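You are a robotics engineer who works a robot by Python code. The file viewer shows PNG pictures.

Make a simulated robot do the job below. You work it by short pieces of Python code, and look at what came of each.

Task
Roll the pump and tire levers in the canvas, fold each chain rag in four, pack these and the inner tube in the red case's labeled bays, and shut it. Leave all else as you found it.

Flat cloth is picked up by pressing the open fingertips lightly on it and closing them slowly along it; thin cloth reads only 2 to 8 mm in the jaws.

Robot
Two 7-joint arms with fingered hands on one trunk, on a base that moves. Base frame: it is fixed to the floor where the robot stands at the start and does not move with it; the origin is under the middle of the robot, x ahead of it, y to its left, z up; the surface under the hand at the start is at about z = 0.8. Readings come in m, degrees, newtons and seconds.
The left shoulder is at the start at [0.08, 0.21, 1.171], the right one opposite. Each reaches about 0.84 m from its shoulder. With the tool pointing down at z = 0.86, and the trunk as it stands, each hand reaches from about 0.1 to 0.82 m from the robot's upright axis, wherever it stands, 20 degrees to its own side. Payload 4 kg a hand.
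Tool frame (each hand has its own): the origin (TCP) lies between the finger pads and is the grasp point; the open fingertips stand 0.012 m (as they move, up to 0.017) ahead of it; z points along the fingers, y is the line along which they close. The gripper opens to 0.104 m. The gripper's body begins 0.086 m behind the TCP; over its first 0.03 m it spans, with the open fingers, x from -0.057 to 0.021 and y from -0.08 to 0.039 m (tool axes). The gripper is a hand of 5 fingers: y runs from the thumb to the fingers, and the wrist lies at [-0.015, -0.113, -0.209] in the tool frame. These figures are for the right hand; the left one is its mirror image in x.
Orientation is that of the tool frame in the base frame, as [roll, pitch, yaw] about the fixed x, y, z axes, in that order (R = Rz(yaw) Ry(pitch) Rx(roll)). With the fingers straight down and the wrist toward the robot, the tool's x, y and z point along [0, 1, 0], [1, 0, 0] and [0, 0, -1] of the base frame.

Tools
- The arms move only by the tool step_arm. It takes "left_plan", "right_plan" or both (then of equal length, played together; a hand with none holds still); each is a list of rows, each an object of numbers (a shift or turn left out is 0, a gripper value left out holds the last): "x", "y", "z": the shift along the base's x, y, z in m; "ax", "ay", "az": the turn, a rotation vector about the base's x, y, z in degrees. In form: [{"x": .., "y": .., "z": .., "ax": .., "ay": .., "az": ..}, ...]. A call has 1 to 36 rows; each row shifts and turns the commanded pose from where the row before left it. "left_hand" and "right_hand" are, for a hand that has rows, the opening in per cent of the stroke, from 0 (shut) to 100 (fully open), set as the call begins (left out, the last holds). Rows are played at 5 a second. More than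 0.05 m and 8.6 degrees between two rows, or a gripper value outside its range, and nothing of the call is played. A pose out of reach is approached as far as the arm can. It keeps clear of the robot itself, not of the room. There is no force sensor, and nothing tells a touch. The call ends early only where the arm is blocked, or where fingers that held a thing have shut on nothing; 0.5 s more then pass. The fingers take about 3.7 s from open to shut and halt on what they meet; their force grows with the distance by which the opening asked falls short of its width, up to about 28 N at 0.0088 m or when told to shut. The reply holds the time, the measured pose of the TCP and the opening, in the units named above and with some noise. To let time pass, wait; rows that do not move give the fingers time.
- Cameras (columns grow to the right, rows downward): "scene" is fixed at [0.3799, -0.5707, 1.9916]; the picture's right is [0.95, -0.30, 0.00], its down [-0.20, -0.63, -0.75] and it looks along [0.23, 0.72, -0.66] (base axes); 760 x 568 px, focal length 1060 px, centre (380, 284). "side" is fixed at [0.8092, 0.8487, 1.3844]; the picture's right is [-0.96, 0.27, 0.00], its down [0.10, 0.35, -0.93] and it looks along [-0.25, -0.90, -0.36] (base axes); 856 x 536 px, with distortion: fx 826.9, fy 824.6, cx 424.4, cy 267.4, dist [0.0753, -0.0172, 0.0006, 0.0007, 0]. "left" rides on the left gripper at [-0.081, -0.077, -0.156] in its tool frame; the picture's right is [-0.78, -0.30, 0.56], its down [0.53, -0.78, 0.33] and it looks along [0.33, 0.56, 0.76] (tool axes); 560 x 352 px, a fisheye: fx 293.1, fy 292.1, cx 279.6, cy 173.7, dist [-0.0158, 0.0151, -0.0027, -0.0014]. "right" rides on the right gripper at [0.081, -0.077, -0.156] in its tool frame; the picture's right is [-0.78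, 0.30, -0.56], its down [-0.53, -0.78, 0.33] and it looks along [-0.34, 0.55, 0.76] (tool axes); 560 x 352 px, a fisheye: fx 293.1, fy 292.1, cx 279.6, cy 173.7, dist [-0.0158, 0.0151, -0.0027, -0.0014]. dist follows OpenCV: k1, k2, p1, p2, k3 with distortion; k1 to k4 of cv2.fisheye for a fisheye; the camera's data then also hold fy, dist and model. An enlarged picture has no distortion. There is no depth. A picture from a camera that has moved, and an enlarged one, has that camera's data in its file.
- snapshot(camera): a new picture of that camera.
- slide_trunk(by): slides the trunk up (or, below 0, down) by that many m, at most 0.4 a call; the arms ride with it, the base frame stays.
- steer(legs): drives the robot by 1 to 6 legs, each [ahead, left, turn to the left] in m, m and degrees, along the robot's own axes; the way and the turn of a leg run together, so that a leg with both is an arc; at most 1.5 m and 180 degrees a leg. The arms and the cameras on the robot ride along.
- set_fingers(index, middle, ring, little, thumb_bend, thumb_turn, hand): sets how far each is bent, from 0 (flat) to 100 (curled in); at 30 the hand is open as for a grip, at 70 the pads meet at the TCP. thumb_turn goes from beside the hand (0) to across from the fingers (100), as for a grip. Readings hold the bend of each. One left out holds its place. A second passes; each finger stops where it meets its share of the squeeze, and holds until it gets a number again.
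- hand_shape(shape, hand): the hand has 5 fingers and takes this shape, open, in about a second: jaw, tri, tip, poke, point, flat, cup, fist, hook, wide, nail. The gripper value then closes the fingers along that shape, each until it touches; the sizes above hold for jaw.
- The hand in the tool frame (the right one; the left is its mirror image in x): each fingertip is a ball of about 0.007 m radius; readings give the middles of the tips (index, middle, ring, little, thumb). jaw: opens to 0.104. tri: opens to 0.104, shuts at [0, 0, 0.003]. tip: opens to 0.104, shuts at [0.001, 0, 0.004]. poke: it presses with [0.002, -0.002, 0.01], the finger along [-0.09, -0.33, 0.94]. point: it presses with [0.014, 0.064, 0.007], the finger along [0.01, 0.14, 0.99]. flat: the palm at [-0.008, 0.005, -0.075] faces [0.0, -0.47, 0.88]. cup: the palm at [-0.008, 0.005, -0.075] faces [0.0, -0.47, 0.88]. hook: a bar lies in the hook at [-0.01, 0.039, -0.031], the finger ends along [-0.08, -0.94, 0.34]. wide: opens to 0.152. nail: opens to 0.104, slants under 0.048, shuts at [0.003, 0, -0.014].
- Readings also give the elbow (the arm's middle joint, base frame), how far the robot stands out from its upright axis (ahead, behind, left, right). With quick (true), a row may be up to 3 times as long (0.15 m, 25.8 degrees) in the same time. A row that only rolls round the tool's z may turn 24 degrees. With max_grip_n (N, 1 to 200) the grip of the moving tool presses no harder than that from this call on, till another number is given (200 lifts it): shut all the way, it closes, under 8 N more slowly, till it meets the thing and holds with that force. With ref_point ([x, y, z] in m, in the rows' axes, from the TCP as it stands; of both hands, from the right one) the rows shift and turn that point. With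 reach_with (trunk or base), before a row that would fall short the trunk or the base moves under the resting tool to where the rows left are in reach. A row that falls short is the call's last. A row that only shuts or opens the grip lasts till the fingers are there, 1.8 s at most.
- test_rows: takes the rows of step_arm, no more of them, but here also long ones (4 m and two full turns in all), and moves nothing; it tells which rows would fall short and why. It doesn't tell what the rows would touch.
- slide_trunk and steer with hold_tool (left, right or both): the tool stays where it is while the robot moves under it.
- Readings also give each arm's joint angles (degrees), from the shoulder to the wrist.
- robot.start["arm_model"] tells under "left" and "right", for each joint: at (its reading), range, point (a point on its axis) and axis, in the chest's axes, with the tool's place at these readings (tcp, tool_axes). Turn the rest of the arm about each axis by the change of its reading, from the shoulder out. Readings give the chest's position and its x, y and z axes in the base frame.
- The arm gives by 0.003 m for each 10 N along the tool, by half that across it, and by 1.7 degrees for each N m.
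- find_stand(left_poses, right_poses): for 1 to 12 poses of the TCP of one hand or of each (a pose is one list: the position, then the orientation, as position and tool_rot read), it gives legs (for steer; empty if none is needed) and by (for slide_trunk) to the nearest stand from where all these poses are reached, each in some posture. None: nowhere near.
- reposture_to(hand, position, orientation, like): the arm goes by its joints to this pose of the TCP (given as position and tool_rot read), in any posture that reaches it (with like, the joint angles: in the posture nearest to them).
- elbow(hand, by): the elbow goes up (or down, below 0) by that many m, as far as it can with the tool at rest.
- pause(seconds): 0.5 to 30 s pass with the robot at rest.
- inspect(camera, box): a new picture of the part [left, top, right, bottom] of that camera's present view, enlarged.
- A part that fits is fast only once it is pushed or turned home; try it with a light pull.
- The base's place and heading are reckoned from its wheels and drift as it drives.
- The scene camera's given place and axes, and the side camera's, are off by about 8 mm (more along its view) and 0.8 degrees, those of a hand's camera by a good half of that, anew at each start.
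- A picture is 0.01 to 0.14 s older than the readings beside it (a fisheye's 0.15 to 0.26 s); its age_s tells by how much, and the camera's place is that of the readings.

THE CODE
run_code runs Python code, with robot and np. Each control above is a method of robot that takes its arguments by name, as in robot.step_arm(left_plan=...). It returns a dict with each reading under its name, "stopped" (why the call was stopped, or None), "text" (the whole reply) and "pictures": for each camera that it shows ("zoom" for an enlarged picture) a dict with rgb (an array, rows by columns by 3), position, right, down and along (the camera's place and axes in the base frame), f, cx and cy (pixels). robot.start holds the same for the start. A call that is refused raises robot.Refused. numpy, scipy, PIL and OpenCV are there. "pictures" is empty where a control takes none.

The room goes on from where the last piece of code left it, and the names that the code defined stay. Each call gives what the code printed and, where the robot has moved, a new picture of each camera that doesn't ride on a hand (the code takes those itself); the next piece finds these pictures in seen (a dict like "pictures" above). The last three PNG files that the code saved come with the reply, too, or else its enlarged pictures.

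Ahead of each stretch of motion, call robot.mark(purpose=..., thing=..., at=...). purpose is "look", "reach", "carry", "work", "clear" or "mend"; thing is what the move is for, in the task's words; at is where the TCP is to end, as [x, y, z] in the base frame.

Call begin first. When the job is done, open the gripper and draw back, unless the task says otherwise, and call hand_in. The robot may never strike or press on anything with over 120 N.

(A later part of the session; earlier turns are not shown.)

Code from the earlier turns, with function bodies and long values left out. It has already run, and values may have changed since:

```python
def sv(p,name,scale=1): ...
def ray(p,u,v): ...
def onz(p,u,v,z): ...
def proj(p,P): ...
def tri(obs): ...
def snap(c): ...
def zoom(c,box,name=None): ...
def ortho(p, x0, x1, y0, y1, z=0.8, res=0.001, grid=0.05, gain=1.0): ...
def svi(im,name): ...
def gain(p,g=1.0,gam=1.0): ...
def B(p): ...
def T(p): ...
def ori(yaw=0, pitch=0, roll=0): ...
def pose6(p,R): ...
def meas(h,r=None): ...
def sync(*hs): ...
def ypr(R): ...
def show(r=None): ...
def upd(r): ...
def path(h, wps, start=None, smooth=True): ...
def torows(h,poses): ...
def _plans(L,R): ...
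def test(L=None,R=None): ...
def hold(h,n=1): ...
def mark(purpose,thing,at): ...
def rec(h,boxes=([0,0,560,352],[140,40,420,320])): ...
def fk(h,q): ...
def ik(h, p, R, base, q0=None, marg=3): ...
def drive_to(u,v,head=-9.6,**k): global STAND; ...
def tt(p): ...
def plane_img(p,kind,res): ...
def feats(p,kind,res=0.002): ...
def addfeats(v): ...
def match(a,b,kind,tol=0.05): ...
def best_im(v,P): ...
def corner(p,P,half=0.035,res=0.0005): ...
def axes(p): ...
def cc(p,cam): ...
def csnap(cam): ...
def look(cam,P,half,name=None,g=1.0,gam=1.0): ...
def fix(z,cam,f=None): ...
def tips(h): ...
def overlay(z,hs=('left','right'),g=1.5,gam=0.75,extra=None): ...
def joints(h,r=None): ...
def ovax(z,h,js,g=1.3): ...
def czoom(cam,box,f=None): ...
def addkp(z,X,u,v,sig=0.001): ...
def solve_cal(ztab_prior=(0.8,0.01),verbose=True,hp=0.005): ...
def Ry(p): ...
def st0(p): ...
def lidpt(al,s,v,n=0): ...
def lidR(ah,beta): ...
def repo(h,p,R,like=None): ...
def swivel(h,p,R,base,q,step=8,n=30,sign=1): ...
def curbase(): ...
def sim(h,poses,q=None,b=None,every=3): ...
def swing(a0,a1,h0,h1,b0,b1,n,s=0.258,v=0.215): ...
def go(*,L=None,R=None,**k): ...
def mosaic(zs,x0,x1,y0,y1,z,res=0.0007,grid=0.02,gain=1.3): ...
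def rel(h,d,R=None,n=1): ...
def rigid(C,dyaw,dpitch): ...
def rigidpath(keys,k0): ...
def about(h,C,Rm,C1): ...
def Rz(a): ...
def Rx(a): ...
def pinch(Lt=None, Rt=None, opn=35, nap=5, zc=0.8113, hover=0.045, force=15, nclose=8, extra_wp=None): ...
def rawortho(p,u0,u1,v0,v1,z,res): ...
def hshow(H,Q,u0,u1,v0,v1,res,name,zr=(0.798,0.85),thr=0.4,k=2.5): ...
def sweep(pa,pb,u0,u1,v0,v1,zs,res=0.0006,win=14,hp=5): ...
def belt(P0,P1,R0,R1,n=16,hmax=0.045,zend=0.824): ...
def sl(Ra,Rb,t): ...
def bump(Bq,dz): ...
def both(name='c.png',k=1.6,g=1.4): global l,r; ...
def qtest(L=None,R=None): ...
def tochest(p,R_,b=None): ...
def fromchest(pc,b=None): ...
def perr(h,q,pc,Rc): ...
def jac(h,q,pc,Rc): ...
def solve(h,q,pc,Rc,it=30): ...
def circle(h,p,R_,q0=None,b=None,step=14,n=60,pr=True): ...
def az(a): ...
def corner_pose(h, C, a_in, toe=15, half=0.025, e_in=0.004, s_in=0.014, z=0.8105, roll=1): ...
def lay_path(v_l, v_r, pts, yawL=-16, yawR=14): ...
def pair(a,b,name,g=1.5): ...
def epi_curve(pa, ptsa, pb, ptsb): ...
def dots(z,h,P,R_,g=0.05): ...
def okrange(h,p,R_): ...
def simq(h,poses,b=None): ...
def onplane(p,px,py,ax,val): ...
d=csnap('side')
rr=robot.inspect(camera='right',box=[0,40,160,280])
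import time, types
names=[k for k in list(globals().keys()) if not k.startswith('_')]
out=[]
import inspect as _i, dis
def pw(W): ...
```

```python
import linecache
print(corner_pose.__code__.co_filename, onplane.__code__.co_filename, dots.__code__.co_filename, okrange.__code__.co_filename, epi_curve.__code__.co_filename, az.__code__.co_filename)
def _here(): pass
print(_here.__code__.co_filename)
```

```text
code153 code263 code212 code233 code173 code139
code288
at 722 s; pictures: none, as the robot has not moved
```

```python
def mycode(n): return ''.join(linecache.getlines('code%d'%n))
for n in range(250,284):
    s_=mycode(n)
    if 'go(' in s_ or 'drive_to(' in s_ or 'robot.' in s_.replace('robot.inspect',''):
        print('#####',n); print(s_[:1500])
```

```text
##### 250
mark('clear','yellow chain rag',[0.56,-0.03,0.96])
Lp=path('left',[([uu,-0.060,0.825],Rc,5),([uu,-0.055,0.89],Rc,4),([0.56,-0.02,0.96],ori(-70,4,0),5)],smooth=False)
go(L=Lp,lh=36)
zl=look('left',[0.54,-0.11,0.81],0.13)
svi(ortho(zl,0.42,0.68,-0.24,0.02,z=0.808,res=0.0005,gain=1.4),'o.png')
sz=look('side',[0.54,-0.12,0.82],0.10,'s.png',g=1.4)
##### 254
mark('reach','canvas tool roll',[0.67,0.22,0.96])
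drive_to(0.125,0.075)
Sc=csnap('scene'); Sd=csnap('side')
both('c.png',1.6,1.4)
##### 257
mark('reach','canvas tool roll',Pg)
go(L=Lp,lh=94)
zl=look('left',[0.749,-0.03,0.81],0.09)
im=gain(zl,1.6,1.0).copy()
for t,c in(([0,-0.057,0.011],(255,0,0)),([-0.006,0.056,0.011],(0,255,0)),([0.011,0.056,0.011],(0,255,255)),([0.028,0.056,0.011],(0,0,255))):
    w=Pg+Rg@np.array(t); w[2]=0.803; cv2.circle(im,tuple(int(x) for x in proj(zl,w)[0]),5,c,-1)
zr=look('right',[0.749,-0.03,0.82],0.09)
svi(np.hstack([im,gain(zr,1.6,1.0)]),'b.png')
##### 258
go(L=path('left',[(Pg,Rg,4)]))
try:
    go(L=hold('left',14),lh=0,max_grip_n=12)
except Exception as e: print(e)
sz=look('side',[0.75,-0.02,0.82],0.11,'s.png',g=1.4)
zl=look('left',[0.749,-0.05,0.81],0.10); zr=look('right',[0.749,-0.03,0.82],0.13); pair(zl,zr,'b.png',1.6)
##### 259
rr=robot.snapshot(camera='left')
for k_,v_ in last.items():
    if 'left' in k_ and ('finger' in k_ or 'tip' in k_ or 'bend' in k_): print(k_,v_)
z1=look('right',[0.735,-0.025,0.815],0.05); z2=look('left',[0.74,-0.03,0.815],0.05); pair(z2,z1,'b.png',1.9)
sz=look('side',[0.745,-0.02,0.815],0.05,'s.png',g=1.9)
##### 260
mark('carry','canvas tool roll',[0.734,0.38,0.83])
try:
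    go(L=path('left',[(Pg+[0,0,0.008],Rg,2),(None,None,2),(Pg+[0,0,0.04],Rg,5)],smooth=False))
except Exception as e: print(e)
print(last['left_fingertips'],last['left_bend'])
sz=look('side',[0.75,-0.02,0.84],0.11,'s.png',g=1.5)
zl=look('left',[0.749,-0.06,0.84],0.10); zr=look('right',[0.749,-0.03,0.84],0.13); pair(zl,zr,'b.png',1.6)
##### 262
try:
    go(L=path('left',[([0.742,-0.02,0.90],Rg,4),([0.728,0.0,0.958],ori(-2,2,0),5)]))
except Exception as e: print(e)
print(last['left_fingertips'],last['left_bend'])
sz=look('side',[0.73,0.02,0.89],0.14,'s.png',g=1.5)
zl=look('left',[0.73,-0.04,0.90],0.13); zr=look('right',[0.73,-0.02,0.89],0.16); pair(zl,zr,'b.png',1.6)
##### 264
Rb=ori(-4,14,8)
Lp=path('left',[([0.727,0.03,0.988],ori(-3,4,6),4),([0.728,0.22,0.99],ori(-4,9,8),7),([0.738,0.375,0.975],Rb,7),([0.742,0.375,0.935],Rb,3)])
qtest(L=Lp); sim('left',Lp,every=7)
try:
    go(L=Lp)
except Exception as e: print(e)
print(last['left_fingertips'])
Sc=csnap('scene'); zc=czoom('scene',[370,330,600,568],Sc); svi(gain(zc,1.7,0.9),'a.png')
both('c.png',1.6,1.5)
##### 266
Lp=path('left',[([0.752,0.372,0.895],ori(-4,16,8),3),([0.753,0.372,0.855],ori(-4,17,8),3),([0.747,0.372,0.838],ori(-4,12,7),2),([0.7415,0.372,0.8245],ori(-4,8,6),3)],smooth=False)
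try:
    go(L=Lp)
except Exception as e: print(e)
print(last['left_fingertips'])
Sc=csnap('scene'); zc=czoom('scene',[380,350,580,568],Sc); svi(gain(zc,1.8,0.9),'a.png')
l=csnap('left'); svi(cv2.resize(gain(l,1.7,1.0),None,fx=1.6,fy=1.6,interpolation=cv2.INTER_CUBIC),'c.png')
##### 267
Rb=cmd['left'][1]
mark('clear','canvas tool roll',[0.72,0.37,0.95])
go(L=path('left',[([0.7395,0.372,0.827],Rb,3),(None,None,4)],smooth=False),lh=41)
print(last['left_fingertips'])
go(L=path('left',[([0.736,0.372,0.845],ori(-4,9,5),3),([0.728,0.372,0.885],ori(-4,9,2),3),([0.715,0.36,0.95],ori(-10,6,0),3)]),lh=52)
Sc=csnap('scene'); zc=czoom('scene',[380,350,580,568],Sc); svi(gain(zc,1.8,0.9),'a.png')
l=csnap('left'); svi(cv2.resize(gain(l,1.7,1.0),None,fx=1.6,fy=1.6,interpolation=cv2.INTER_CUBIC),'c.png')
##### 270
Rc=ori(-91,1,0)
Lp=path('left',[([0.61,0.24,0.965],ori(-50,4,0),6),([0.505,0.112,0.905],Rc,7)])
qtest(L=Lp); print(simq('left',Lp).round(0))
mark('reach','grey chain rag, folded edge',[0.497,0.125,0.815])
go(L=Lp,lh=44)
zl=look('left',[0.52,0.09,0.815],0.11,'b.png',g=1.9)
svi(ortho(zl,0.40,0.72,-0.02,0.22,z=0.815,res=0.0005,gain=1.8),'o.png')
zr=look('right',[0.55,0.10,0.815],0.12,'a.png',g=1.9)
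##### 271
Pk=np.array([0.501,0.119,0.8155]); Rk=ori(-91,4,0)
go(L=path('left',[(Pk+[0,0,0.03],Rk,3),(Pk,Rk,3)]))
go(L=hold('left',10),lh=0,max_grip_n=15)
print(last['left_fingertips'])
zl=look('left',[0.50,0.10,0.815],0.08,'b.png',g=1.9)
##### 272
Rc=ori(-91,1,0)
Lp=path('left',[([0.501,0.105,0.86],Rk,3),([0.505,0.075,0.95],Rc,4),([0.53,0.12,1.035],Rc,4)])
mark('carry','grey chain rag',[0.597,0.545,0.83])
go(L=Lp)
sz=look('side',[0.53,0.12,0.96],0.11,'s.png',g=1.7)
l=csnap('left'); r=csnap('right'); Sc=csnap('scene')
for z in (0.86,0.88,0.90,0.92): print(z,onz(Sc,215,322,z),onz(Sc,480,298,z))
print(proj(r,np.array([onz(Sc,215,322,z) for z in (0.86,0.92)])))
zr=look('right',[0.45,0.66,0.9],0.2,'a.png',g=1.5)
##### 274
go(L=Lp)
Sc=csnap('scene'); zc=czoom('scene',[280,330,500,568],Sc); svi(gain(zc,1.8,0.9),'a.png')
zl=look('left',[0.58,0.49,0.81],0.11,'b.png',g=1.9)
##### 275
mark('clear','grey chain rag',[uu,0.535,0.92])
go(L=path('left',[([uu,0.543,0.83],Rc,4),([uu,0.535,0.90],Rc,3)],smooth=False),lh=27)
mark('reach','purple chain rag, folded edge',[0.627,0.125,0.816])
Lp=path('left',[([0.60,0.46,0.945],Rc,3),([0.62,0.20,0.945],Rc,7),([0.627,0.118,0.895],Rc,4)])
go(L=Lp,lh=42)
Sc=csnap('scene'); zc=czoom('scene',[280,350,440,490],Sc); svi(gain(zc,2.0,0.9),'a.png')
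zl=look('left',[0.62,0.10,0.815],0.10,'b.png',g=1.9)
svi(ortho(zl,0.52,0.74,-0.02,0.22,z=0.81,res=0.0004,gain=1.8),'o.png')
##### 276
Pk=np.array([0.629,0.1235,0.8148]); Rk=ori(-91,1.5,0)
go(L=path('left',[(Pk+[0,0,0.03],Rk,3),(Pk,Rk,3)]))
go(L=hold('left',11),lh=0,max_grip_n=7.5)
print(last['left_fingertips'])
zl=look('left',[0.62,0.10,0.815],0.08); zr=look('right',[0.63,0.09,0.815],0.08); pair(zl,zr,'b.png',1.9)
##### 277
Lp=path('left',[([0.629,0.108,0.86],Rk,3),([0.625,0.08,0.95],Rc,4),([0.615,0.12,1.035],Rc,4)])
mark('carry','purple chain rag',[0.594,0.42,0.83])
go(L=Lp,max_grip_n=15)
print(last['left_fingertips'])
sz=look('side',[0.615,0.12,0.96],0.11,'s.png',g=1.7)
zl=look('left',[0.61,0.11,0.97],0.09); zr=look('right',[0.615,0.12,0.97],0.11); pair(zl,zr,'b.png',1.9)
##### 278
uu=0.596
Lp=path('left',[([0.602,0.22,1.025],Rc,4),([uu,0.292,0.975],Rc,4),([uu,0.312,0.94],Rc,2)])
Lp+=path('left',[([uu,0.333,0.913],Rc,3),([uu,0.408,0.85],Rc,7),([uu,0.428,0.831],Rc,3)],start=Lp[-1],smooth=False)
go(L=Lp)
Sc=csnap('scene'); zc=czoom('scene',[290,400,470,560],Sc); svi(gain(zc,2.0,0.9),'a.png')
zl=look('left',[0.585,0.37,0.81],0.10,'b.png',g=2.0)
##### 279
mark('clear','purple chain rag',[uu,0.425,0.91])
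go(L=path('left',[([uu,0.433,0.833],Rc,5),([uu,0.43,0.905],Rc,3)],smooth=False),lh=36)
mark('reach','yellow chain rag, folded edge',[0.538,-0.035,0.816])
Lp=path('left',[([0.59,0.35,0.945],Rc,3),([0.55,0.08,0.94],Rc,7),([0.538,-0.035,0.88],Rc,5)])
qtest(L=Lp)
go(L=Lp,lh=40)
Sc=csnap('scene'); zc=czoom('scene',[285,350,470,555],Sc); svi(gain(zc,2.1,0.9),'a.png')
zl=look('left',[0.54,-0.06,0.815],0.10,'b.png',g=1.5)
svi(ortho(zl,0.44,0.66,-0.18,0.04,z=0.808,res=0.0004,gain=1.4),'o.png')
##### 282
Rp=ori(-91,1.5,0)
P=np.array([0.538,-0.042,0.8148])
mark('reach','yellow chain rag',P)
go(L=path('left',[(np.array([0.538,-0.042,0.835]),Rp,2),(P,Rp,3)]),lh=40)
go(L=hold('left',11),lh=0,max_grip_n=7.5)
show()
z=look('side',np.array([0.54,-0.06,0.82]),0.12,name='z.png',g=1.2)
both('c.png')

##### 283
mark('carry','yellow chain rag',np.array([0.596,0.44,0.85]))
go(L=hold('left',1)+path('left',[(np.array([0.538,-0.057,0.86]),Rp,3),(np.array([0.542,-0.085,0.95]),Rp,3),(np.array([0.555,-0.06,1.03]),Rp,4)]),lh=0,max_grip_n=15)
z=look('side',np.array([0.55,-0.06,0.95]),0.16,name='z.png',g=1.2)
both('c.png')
at 722 s; pictures: none, as the robot has not moved
```

```python
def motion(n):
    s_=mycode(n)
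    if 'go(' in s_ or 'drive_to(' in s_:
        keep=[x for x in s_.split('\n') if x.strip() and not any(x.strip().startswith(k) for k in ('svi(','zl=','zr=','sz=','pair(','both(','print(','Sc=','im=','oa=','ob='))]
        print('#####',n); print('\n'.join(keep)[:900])
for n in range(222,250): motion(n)
```

```text
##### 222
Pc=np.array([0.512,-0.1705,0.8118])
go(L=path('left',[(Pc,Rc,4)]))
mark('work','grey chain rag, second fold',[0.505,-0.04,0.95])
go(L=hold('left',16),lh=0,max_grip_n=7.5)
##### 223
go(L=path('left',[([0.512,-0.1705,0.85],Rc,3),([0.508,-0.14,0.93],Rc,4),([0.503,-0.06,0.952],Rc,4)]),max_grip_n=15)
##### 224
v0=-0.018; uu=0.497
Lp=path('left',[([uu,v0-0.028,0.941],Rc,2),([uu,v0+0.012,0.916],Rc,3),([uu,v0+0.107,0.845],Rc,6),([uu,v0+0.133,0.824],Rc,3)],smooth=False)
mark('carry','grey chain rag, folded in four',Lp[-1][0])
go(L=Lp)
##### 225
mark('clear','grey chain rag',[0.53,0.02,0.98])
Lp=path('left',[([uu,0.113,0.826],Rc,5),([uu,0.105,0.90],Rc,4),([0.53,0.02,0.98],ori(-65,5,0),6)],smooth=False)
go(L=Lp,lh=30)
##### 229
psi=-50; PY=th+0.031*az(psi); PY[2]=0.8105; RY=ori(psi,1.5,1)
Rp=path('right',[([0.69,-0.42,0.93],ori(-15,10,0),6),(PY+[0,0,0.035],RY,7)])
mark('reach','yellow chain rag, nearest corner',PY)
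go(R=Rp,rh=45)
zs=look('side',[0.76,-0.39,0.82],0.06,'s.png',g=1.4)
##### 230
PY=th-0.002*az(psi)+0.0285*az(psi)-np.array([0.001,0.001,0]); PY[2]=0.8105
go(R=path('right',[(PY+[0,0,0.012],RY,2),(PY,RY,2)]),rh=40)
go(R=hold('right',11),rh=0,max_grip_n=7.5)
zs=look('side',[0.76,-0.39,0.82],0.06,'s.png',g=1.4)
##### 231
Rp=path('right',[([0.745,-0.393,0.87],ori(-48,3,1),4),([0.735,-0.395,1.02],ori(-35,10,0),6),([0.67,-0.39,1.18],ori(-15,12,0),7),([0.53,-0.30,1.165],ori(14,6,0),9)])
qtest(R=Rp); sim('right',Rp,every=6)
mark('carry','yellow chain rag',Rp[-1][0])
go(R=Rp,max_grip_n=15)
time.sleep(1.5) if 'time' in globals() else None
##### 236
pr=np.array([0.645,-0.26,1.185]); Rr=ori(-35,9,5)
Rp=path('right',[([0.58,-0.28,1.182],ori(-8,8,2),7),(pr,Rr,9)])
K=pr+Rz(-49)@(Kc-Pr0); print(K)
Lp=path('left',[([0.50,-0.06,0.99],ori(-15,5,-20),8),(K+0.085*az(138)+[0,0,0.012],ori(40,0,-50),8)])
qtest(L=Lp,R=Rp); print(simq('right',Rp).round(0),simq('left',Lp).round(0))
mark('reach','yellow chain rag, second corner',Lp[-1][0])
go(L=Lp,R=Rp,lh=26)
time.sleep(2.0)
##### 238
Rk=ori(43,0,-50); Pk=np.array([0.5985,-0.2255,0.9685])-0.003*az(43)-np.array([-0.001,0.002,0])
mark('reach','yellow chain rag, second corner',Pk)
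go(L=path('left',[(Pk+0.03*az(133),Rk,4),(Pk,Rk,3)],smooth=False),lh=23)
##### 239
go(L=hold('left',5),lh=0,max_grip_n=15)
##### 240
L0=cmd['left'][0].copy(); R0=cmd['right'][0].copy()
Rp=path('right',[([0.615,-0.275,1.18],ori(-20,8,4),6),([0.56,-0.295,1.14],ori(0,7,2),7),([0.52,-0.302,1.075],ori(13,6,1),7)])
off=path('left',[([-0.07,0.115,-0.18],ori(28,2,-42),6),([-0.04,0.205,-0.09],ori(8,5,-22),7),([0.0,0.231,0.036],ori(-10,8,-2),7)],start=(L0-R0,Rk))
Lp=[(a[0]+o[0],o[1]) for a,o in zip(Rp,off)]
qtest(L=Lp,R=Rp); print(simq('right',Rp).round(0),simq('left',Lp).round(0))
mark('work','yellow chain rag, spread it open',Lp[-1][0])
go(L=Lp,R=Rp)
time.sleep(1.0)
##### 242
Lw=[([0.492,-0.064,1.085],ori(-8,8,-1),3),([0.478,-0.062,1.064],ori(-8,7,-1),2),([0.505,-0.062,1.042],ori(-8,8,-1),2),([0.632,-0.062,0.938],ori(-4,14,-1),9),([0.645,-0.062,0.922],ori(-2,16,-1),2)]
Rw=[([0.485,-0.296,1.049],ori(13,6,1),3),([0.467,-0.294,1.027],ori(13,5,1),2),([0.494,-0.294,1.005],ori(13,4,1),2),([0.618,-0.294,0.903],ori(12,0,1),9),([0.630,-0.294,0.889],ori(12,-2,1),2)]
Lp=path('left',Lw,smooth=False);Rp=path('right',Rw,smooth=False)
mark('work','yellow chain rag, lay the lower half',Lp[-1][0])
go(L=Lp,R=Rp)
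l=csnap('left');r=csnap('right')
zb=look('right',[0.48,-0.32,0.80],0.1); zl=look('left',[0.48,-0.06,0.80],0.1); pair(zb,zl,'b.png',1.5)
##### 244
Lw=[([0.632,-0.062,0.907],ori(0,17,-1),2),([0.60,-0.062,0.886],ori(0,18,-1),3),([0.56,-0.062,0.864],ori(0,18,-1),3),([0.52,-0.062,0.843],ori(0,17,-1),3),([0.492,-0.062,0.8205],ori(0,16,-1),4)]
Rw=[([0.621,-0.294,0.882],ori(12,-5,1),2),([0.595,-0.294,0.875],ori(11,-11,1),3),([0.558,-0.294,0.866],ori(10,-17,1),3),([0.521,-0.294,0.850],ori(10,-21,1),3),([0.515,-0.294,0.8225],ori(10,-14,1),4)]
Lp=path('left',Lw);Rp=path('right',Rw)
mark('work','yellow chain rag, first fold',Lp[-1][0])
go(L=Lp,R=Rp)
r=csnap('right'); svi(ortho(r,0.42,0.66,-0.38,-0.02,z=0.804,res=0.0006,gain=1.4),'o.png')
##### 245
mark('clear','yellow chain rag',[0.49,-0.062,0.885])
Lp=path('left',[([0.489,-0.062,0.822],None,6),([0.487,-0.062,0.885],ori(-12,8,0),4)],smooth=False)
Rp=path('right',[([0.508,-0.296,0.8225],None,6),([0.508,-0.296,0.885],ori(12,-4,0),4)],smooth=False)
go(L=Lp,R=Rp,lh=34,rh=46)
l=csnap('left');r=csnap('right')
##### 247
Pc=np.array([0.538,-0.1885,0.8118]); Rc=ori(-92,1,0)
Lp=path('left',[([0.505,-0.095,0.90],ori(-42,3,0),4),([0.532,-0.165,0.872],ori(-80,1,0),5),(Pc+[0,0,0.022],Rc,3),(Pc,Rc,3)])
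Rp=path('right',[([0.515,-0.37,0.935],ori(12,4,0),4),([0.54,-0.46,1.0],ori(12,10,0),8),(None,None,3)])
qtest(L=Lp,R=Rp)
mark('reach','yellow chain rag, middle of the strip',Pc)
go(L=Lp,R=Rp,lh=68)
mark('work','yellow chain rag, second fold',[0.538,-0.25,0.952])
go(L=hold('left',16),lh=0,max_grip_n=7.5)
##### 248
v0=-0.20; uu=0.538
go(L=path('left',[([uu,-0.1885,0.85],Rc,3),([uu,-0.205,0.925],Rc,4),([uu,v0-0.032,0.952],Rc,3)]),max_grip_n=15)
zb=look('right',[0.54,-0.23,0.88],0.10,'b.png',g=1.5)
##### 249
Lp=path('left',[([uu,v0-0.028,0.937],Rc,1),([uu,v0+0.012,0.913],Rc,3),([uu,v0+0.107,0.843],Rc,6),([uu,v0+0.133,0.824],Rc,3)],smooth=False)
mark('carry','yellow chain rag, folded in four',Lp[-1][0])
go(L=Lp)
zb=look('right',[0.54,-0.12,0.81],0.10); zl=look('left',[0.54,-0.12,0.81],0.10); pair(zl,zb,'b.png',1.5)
at 722 s; pictures: none, as the robot has not moved
```

```python
zs=look('side',np.array([0.555,-0.05,0.91]),0.16,name='a.png',g=1.4)
zl=look('left',np.array([0.53,-0.05,0.92]),0.11,name='b.png',g=1.3)
zr=look('right',np.array([0.57,-0.08,0.88]),0.12,name='c.png',g=1.8)
```

```text
at 722 s; pictures: a.png, b.png, c.png
```

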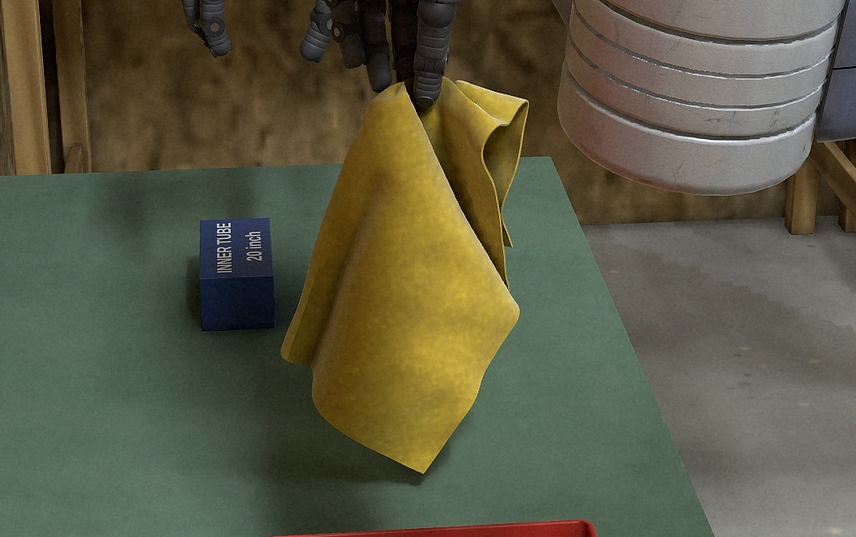

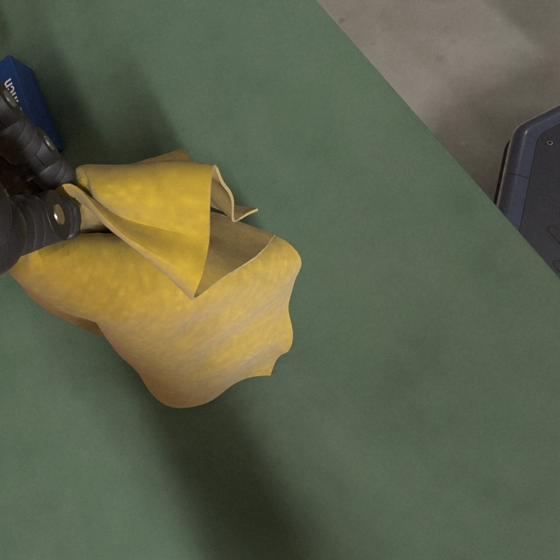

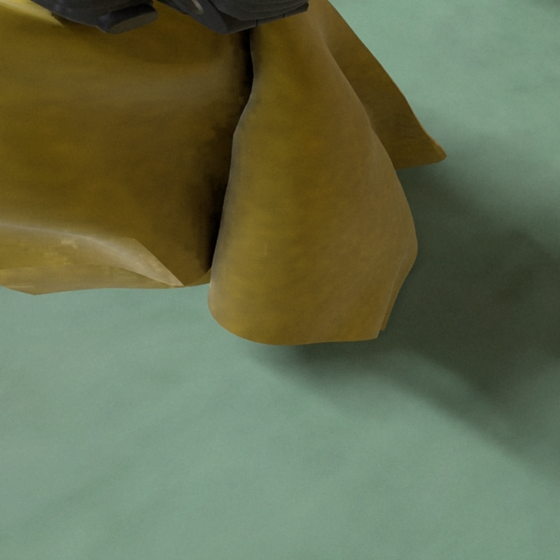

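```python
print('C2',tri([(zs,423,473),(zl,271,375)]))
print('C4',tri([(zs,512,247),(zl,258,210)]))
print('bulge',tri([(zs,519,310),(zl,300,262)]))
print('left lobe',tri([(zs,282,357),(zr,446,157)]))
print('ridge1',tri([(zs,528,101),(zl,215,166)]),'ridge2',tri([(zs,503,124),(zl,196,296)]))
for q in [(180,285),(378,338),(385,328),(35,294)]:
    print(q,'vs left (185,150):',tri([(zr,*q),(zl,185,150)]),' vs left(258,210)',tri([(zr,*q),(zl,258,210)]),' onz',onz(zr,*q,0.805).round(3))
```

```text
C2 (array([0.5652, 0.0103, 0.8082]), array([0.001, 0.001]))
C4 (array([ 0.5067, -0.0461,  0.9242]), array([0.0012, 0.0012]))
bulge (array([ 0.5057, -0.0233,  0.8939]), array([0.0014, 0.0014]))
left lobe (array([ 0.6435, -0.0531,  0.8553]), array([0.001, 0.001]))
ridge1 (array([ 0.5   , -0.0375,  1.0186]), array([0.0008, 0.0008])) ridge2 (array([ 0.5218, -0.0034,  1.0193]), array([0.0036, 0.0036]))
(180, 285) vs left (185,150): (array([ 0.5247, -0.085 ,  0.9388]), array([0.0028, 0.0028]))  vs left(258,210) (array([ 0.5221, -0.059 ,  0.8794]), array([0.0086, 0.0086]))  onz [ 0.535 -0.024  0.805]
(378, 338) vs left (185,150): (array([ 0.5431, -0.1179,  0.8681]), array([0.0079, 0.0079]))  vs left(258,210) (array([ 0.5462, -0.0949,  0.7614]), array([0.0181, 0.0181]))  onz [ 0.559 -0.104  0.805]
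(385, 328) vs left (185,150): (array([ 0.5449, -0.1169,  0.8708]), array([0.0102, 0.0102]))  vs left(258,210) (array([ 0.5484, -0.0936,  0.7686]), array([0.0211, 0.0211]))  onz [ 0.565 -0.102  0.805]
(35, 294) vs left (185,150): (array([ 0.5154, -0.0775,  0.9564]), array([0.0033, 0.0033]))  vs left(258,210) (array([ 0.5105, -0.0518,  0.9056]), array([0.0004, 0.0004]))  onz [0.508 0.001 0.805]
at 722 s; pictures: none, as the robot has not moved
```

```python
Rc=ori(-91,1,0)
Lp=path('left',[([0.60,-0.04,1.05],Rc,3),([0.685,-0.025,1.05],Rc,5),([0.68,-0.025,1.03],Rc,2)])
Lp+=path('left',[([0.655,-0.025,1.008],Rc,2),([0.505,-0.025,0.87],Rc,10),([0.49,-0.025,0.845],Rc,2)],start=Lp[-1],smooth=False)
qtest(L=Lp); print(simq('left',Lp).round(0))
mark('mend','yellow chain rag, trail it onto the table',Lp[-1][0])
go(L=Lp)
l=csnap('left');r=csnap('right')
sz=look('side',[0.60,-0.03,0.82],0.15,'s.png',g=1.4)
svi(np.hstack([ortho(r,0.42,0.80,-0.22,0.16,z=0.804,res=0.0006,gain=1.5),ortho(sz,0.42,0.80,-0.22,0.16,z=0.804,res=0.0006,gain=1.4)]),'o.png')
```

```text
every row is in reach
[  20.   73. -101.   96.   82.  -45.  -16.]
t 727.7 stopped None base [0.1346, 0.0461, -10.2] chest z 1.1723
  left [ 0.4898 -0.0254  0.8458] [-91.2   0.7   0. ] err [-0.2 -0.4  0.8] gap 0.0 jaw q [19.7, 73.1, -100.1, 96.6, 81.0, -45.4, -15.1] elb [0.47 0.39 1.09]
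  right [ 0.6433 -0.2317  0.9991] [11.4 10.1 -0.2] err [-0.4 -1.6 -0.2] gap 0.0456 jaw q [72.8, 70.1, -71.1, 107.4, 62.3, -67.6, 15.9] elb [ 0.26 -0.42  1.06]
at 728 s; pictures: scene, side, s.png, o.png
```

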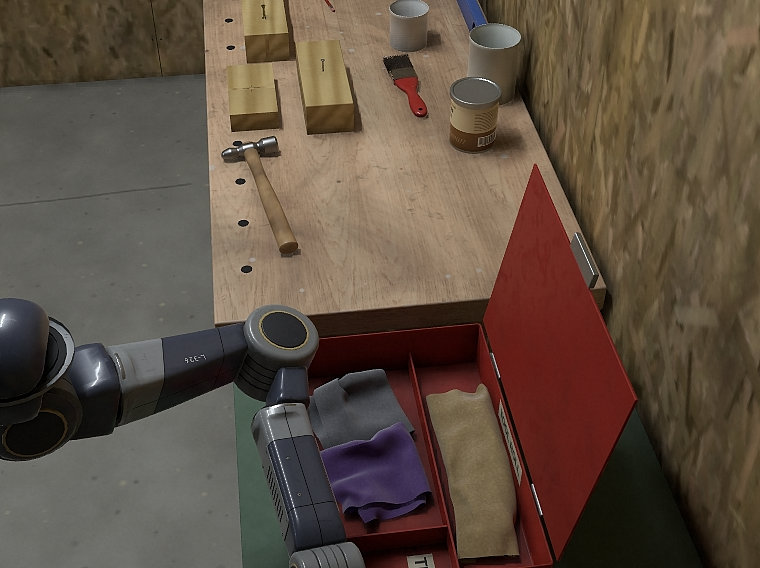

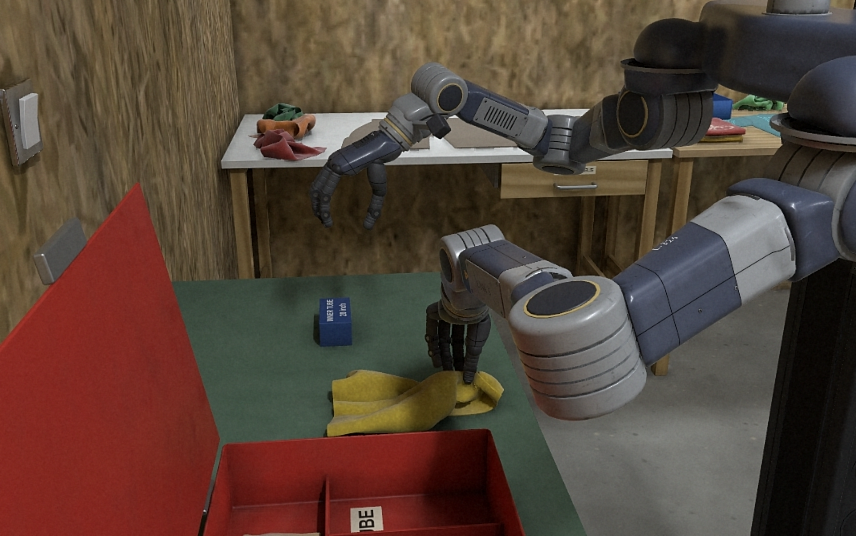

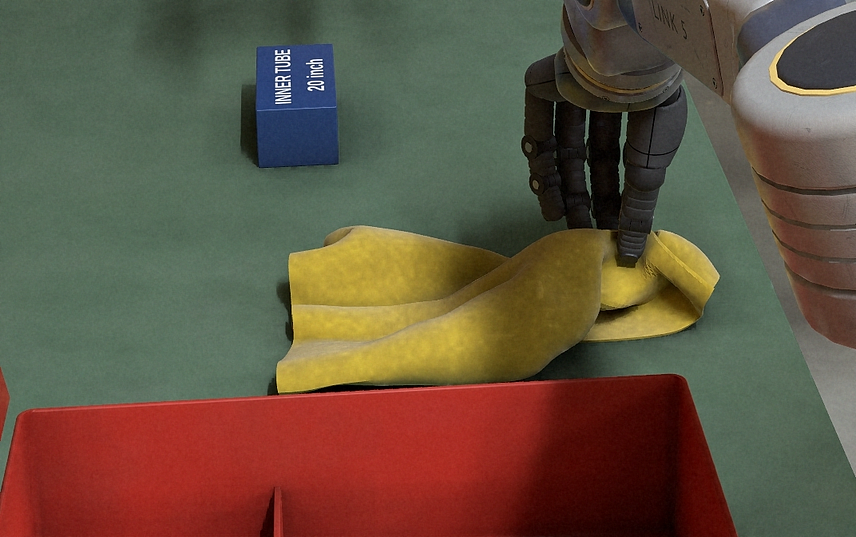

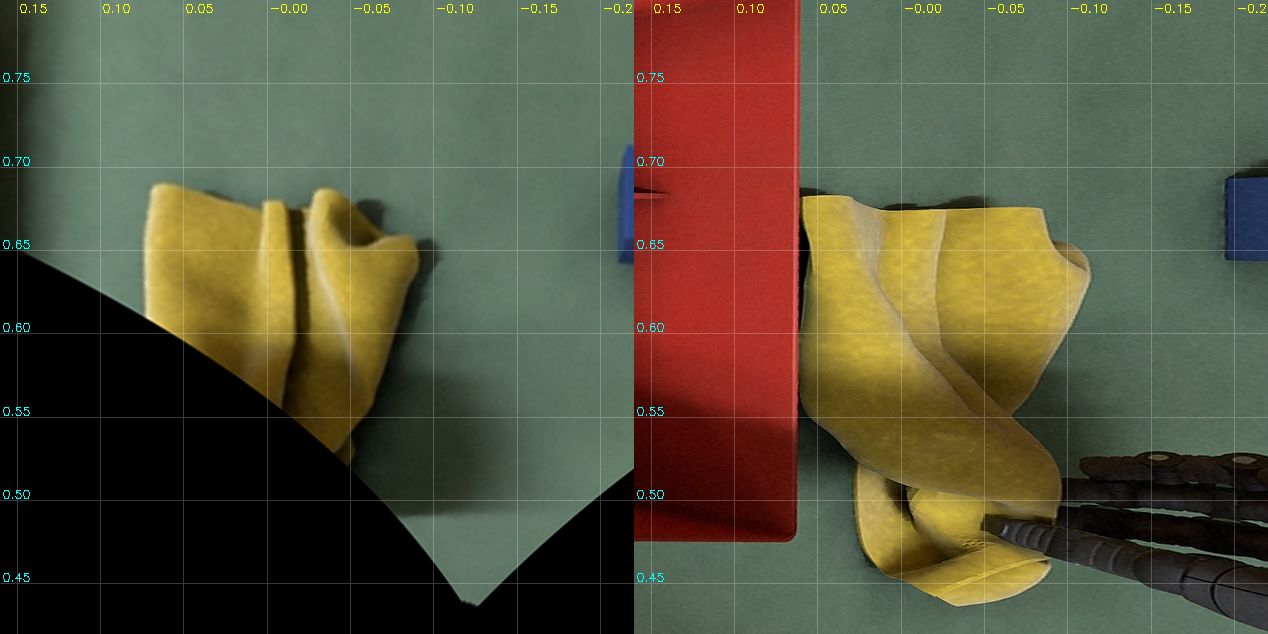

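```python
zl=look('left',[0.50,-0.02,0.82],0.11,'a.png',g=1.4)
zr=look('right',[0.63,-0.02,0.81],0.09,'b.png',g=1.7)
zs=look('side',[0.65,-0.02,0.81],0.07,'c.png',g=1.6)
```

```text
at 728 s; pictures: a.png, b.png, c.png
```

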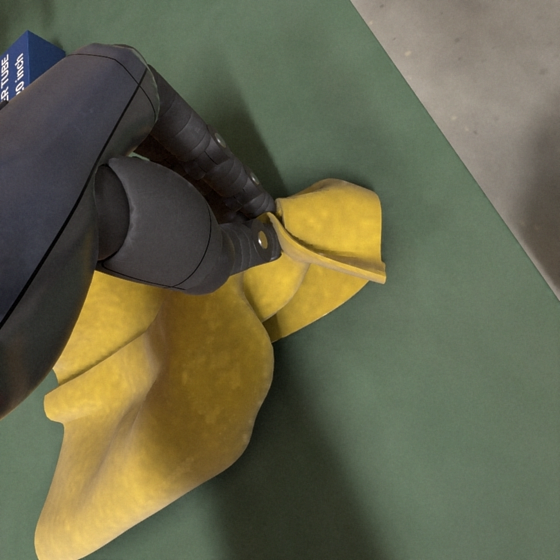

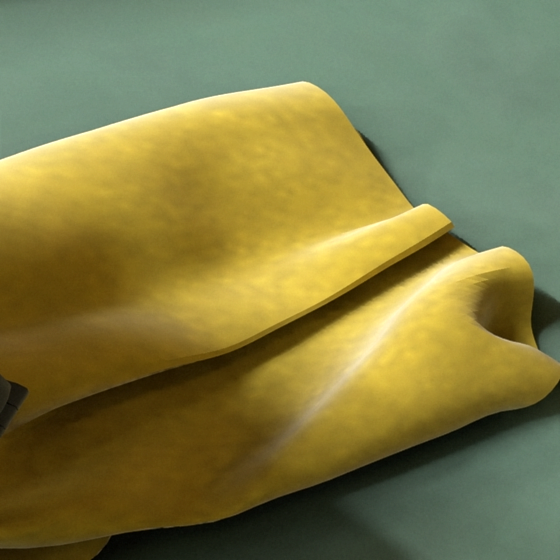

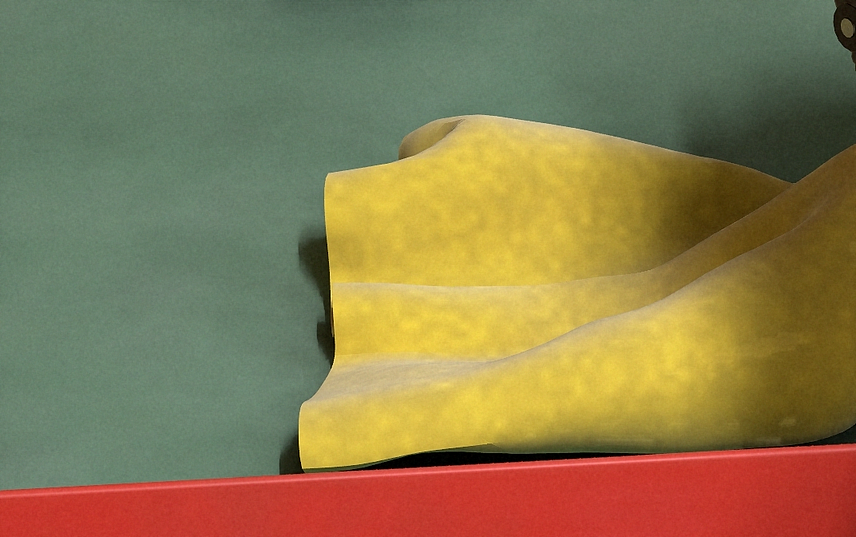

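```python
mark('mend','yellow chain rag, let go and reach for its corner',[0.665,0.06,0.87])
Lp=path('left',[([0.49,-0.025,0.845],Rc,5),([0.492,-0.023,0.90],Rc,3)],smooth=False)
Lp+=path('left',[([0.56,0.02,0.915],Rc,3),([0.66,0.062,0.88],Rc,5)],start=Lp[-1])
qtest(L=Lp)
go(L=Lp,lh=34)
zl=look('left',[0.655,0.04,0.81],0.07,'a.png',g=1.5)
l=csnap('left');r=csnap('right')
svi(np.hstack([ortho(l,0.42,0.76,-0.16,0.14,z=0.804,res=0.0005,gain=1.5),ortho(r,0.42,0.76,-0.16,0.14,z=0.804,res=0.0005,gain=1.5)]),'o.png')
```

```text
every row is in reach
t 732.3 stopped None base [0.1346, 0.0461, -10.2] chest z 1.1717
  left [0.6594 0.0618 0.8808] [-91.2   0.8  -0.1] err [-0.6 -0.2  0.8] gap 0.036 jaw q [21.9, 74.9, -84.5, 65.2, 104.2, -64.3, -55.1] elb [0.47 0.4  1.09]
  right [ 0.6432 -0.2315  0.9993] [11.4 10.1 -0.2] err [-0.6 -1.4  0. ] gap 0.0456 jaw q [72.9, 70.2, -71.0, 107.5, 62.4, -67.6, 16.0] elb [ 0.26 -0.42  1.06]
at 732 s; pictures: scene, side, a.png, o.png
```

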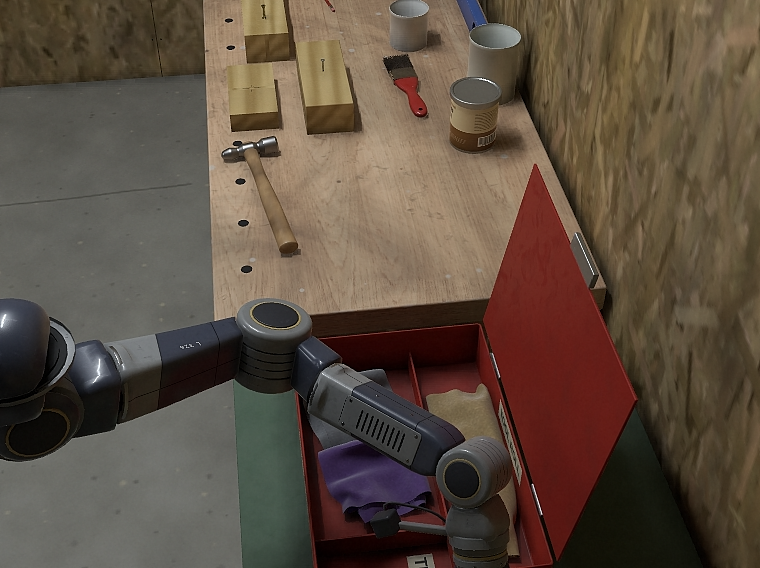

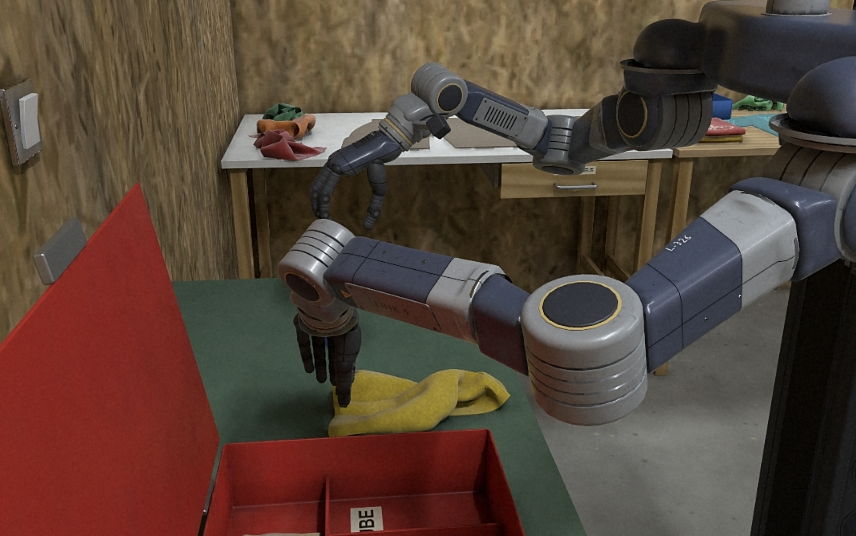

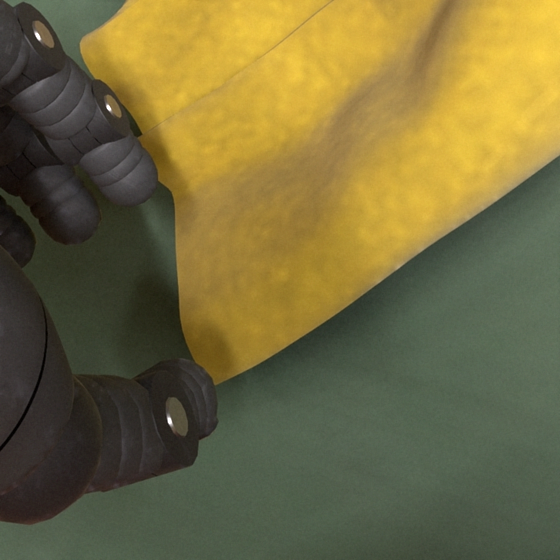

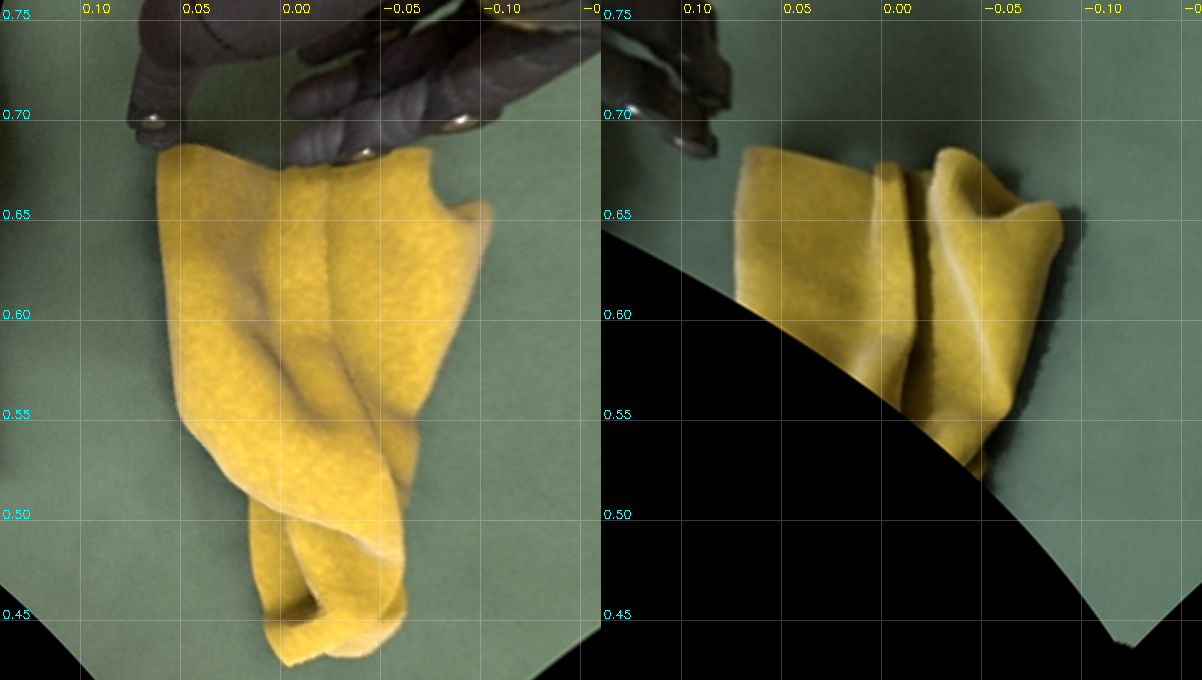

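```python
Pk=np.array([0.6715,0.0555,0.8112]); Rk=ori(-90,1,0)
mark('mend','yellow chain rag, pinch its corner',Pk)
go(L=path('left',[(Pk+[0,0.001,0.03],Rk,3),(Pk,Rk,3)]),lh=25)
a=look('left',Pk,0.05)
go(L=hold('left',7),lh=0,max_grip_n=7.5)
b=look('left',Pk,0.05); pair(a,b,'a.png',g=1.5)
go(L=path('left',[(Pk+[0,-0.004,0.055],Rk,4)]),lh=0,max_grip_n=15)
a=look('left',Pk+[0,0,0.04],0.06); b=look('right',Pk+[0,0,0.04],0.06); pair(a,b,'b.png',g=1.6)
zs=look('side',Pk+[0,0,0.04],0.07,'s.png',g=1.6)
```

```text
t 733.9 stopped None base [0.1346, 0.0461, -10.2] chest z 1.1719
  left [0.6709 0.0549 0.8142] [-90.2   0.9  -0.2] err [-0.6 -0.6  3. ] gap 0.0264 jaw q [17.8, 68.6, -86.1, 56.1, 103.3, -59.6, -62.0] elb [0.47 0.38 1.06]
  right [ 0.6427 -0.2315  0.9996] [11.4 10.2 -0.2] err [-1.1 -1.4  0.3] gap 0.0456 jaw q [72.9, 70.2, -71.0, 107.5, 62.4, -67.6, 15.9] elb [ 0.26 -0.42  1.06]
t 737.3 stopped None base [0.1346, 0.0461, -10.2] chest z 1.1718
  left [0.6714 0.0556 0.8137] [-90.2   0.7  -0.1] err [-0.1  0.1  2.5] gap 0.0 jaw q [17.7, 68.7, -86.2, 56.1, 103.2, -59.6, -61.9] elb [0.47 0.38 1.06]
  right [ 0.6431 -0.2314  0.9993] [11.4 10.1 -0.2] err [-0.7 -1.3  0. ] gap 0.0456 jaw q [72.8, 70.2, -71.0, 107.4, 62.4, -67.6, 15.9] elb [ 0.26 -0.42  1.06]
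t 738.6 stopped None base [0.1346, 0.0461, -10.2] chest z 1.172
  left [0.6706 0.0507 0.8673] [-90.2   0.6  -0.2] err [-0.9 -0.8  1.1] gap 0.0 jaw q [18.6, 74.4, -85.2, 60.6, 104.7, -62.7, -56.2] elb [0.48 0.38 1.09]
  right [ 0.6433 -0.2316  0.9992] [11.4 10.1 -0.2] err [-0.5 -1.5 -0.1] gap 0.0456 jaw q [72.9, 70.1, -71.1, 107.5, 62.3, -67.6, 15.9] elb [ 0.26 -0.42  1.06]
at 740 s; pictures: scene, side, a.png, b.png, s.png
```

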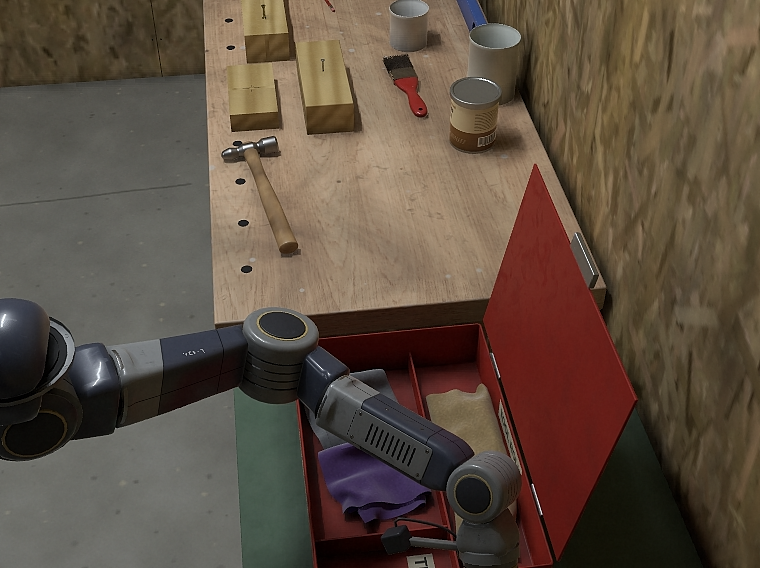

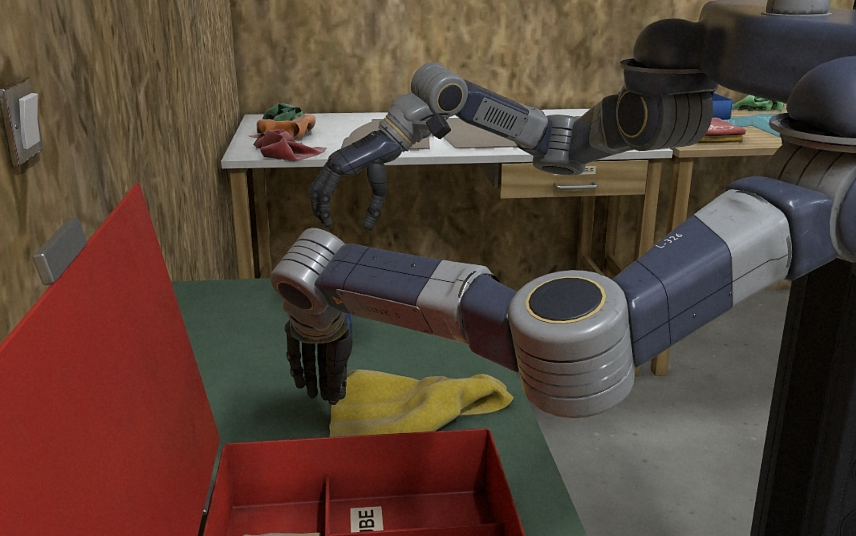

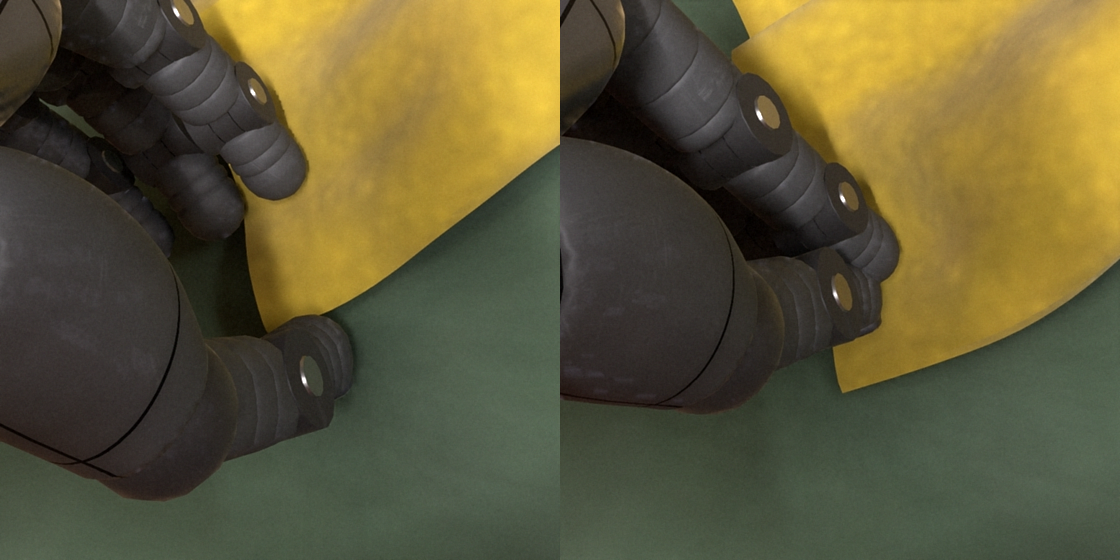

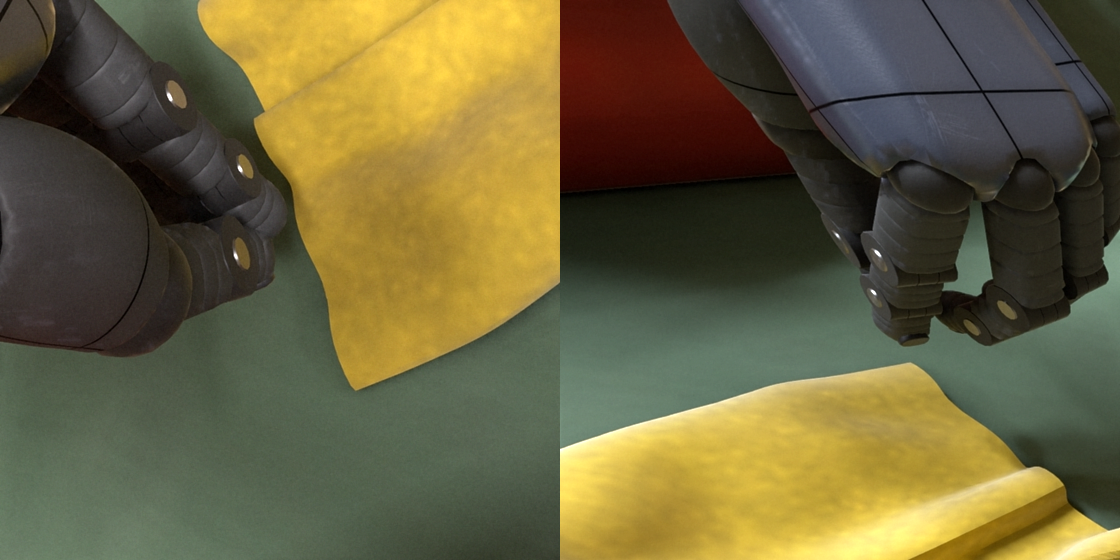

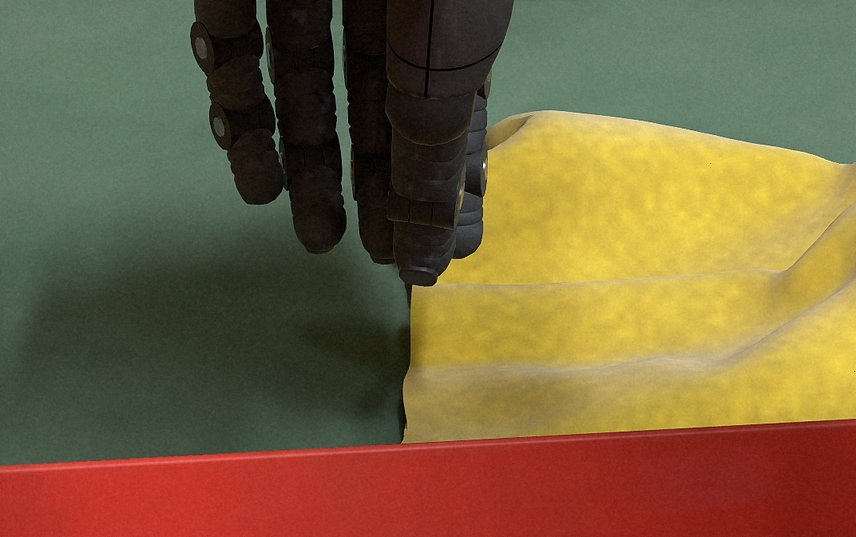

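```python
zl=look('left',[0.65,0.05,0.805],0.07); zr=look('right',[0.65,0.05,0.805],0.07)
svi(np.hstack([ortho(zl,0.56,0.72,-0.04,0.12,z=0.803,res=0.00027,grid=0.02,gain=1.4),ortho(zr,0.56,0.72,-0.04,0.12,z=0.803,res=0.00027,grid=0.02,gain=1.4)]),'o.png')
print(tri([(a,356,389),(b,912-560,363)]))
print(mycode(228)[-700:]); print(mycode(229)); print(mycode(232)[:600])
```

```text
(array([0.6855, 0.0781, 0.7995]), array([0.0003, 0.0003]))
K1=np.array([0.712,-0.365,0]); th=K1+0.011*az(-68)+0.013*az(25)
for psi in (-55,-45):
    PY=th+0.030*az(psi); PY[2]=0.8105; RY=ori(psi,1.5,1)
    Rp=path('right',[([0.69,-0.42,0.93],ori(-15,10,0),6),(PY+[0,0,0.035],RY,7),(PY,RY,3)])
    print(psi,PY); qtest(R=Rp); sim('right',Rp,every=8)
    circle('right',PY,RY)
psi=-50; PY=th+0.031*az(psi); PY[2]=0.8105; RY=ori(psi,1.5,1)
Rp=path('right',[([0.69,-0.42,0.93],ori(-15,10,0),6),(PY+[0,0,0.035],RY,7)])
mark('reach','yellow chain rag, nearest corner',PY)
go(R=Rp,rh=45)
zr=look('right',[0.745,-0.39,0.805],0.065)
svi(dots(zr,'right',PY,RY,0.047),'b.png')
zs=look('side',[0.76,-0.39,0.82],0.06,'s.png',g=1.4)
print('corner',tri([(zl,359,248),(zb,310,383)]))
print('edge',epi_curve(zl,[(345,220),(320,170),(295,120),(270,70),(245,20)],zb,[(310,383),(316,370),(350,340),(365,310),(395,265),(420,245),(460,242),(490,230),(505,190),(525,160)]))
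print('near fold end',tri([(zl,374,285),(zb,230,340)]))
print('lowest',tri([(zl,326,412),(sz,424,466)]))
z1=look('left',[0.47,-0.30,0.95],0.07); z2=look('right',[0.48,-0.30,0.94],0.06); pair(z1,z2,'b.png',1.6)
at 740 s; pictures: o.png
```

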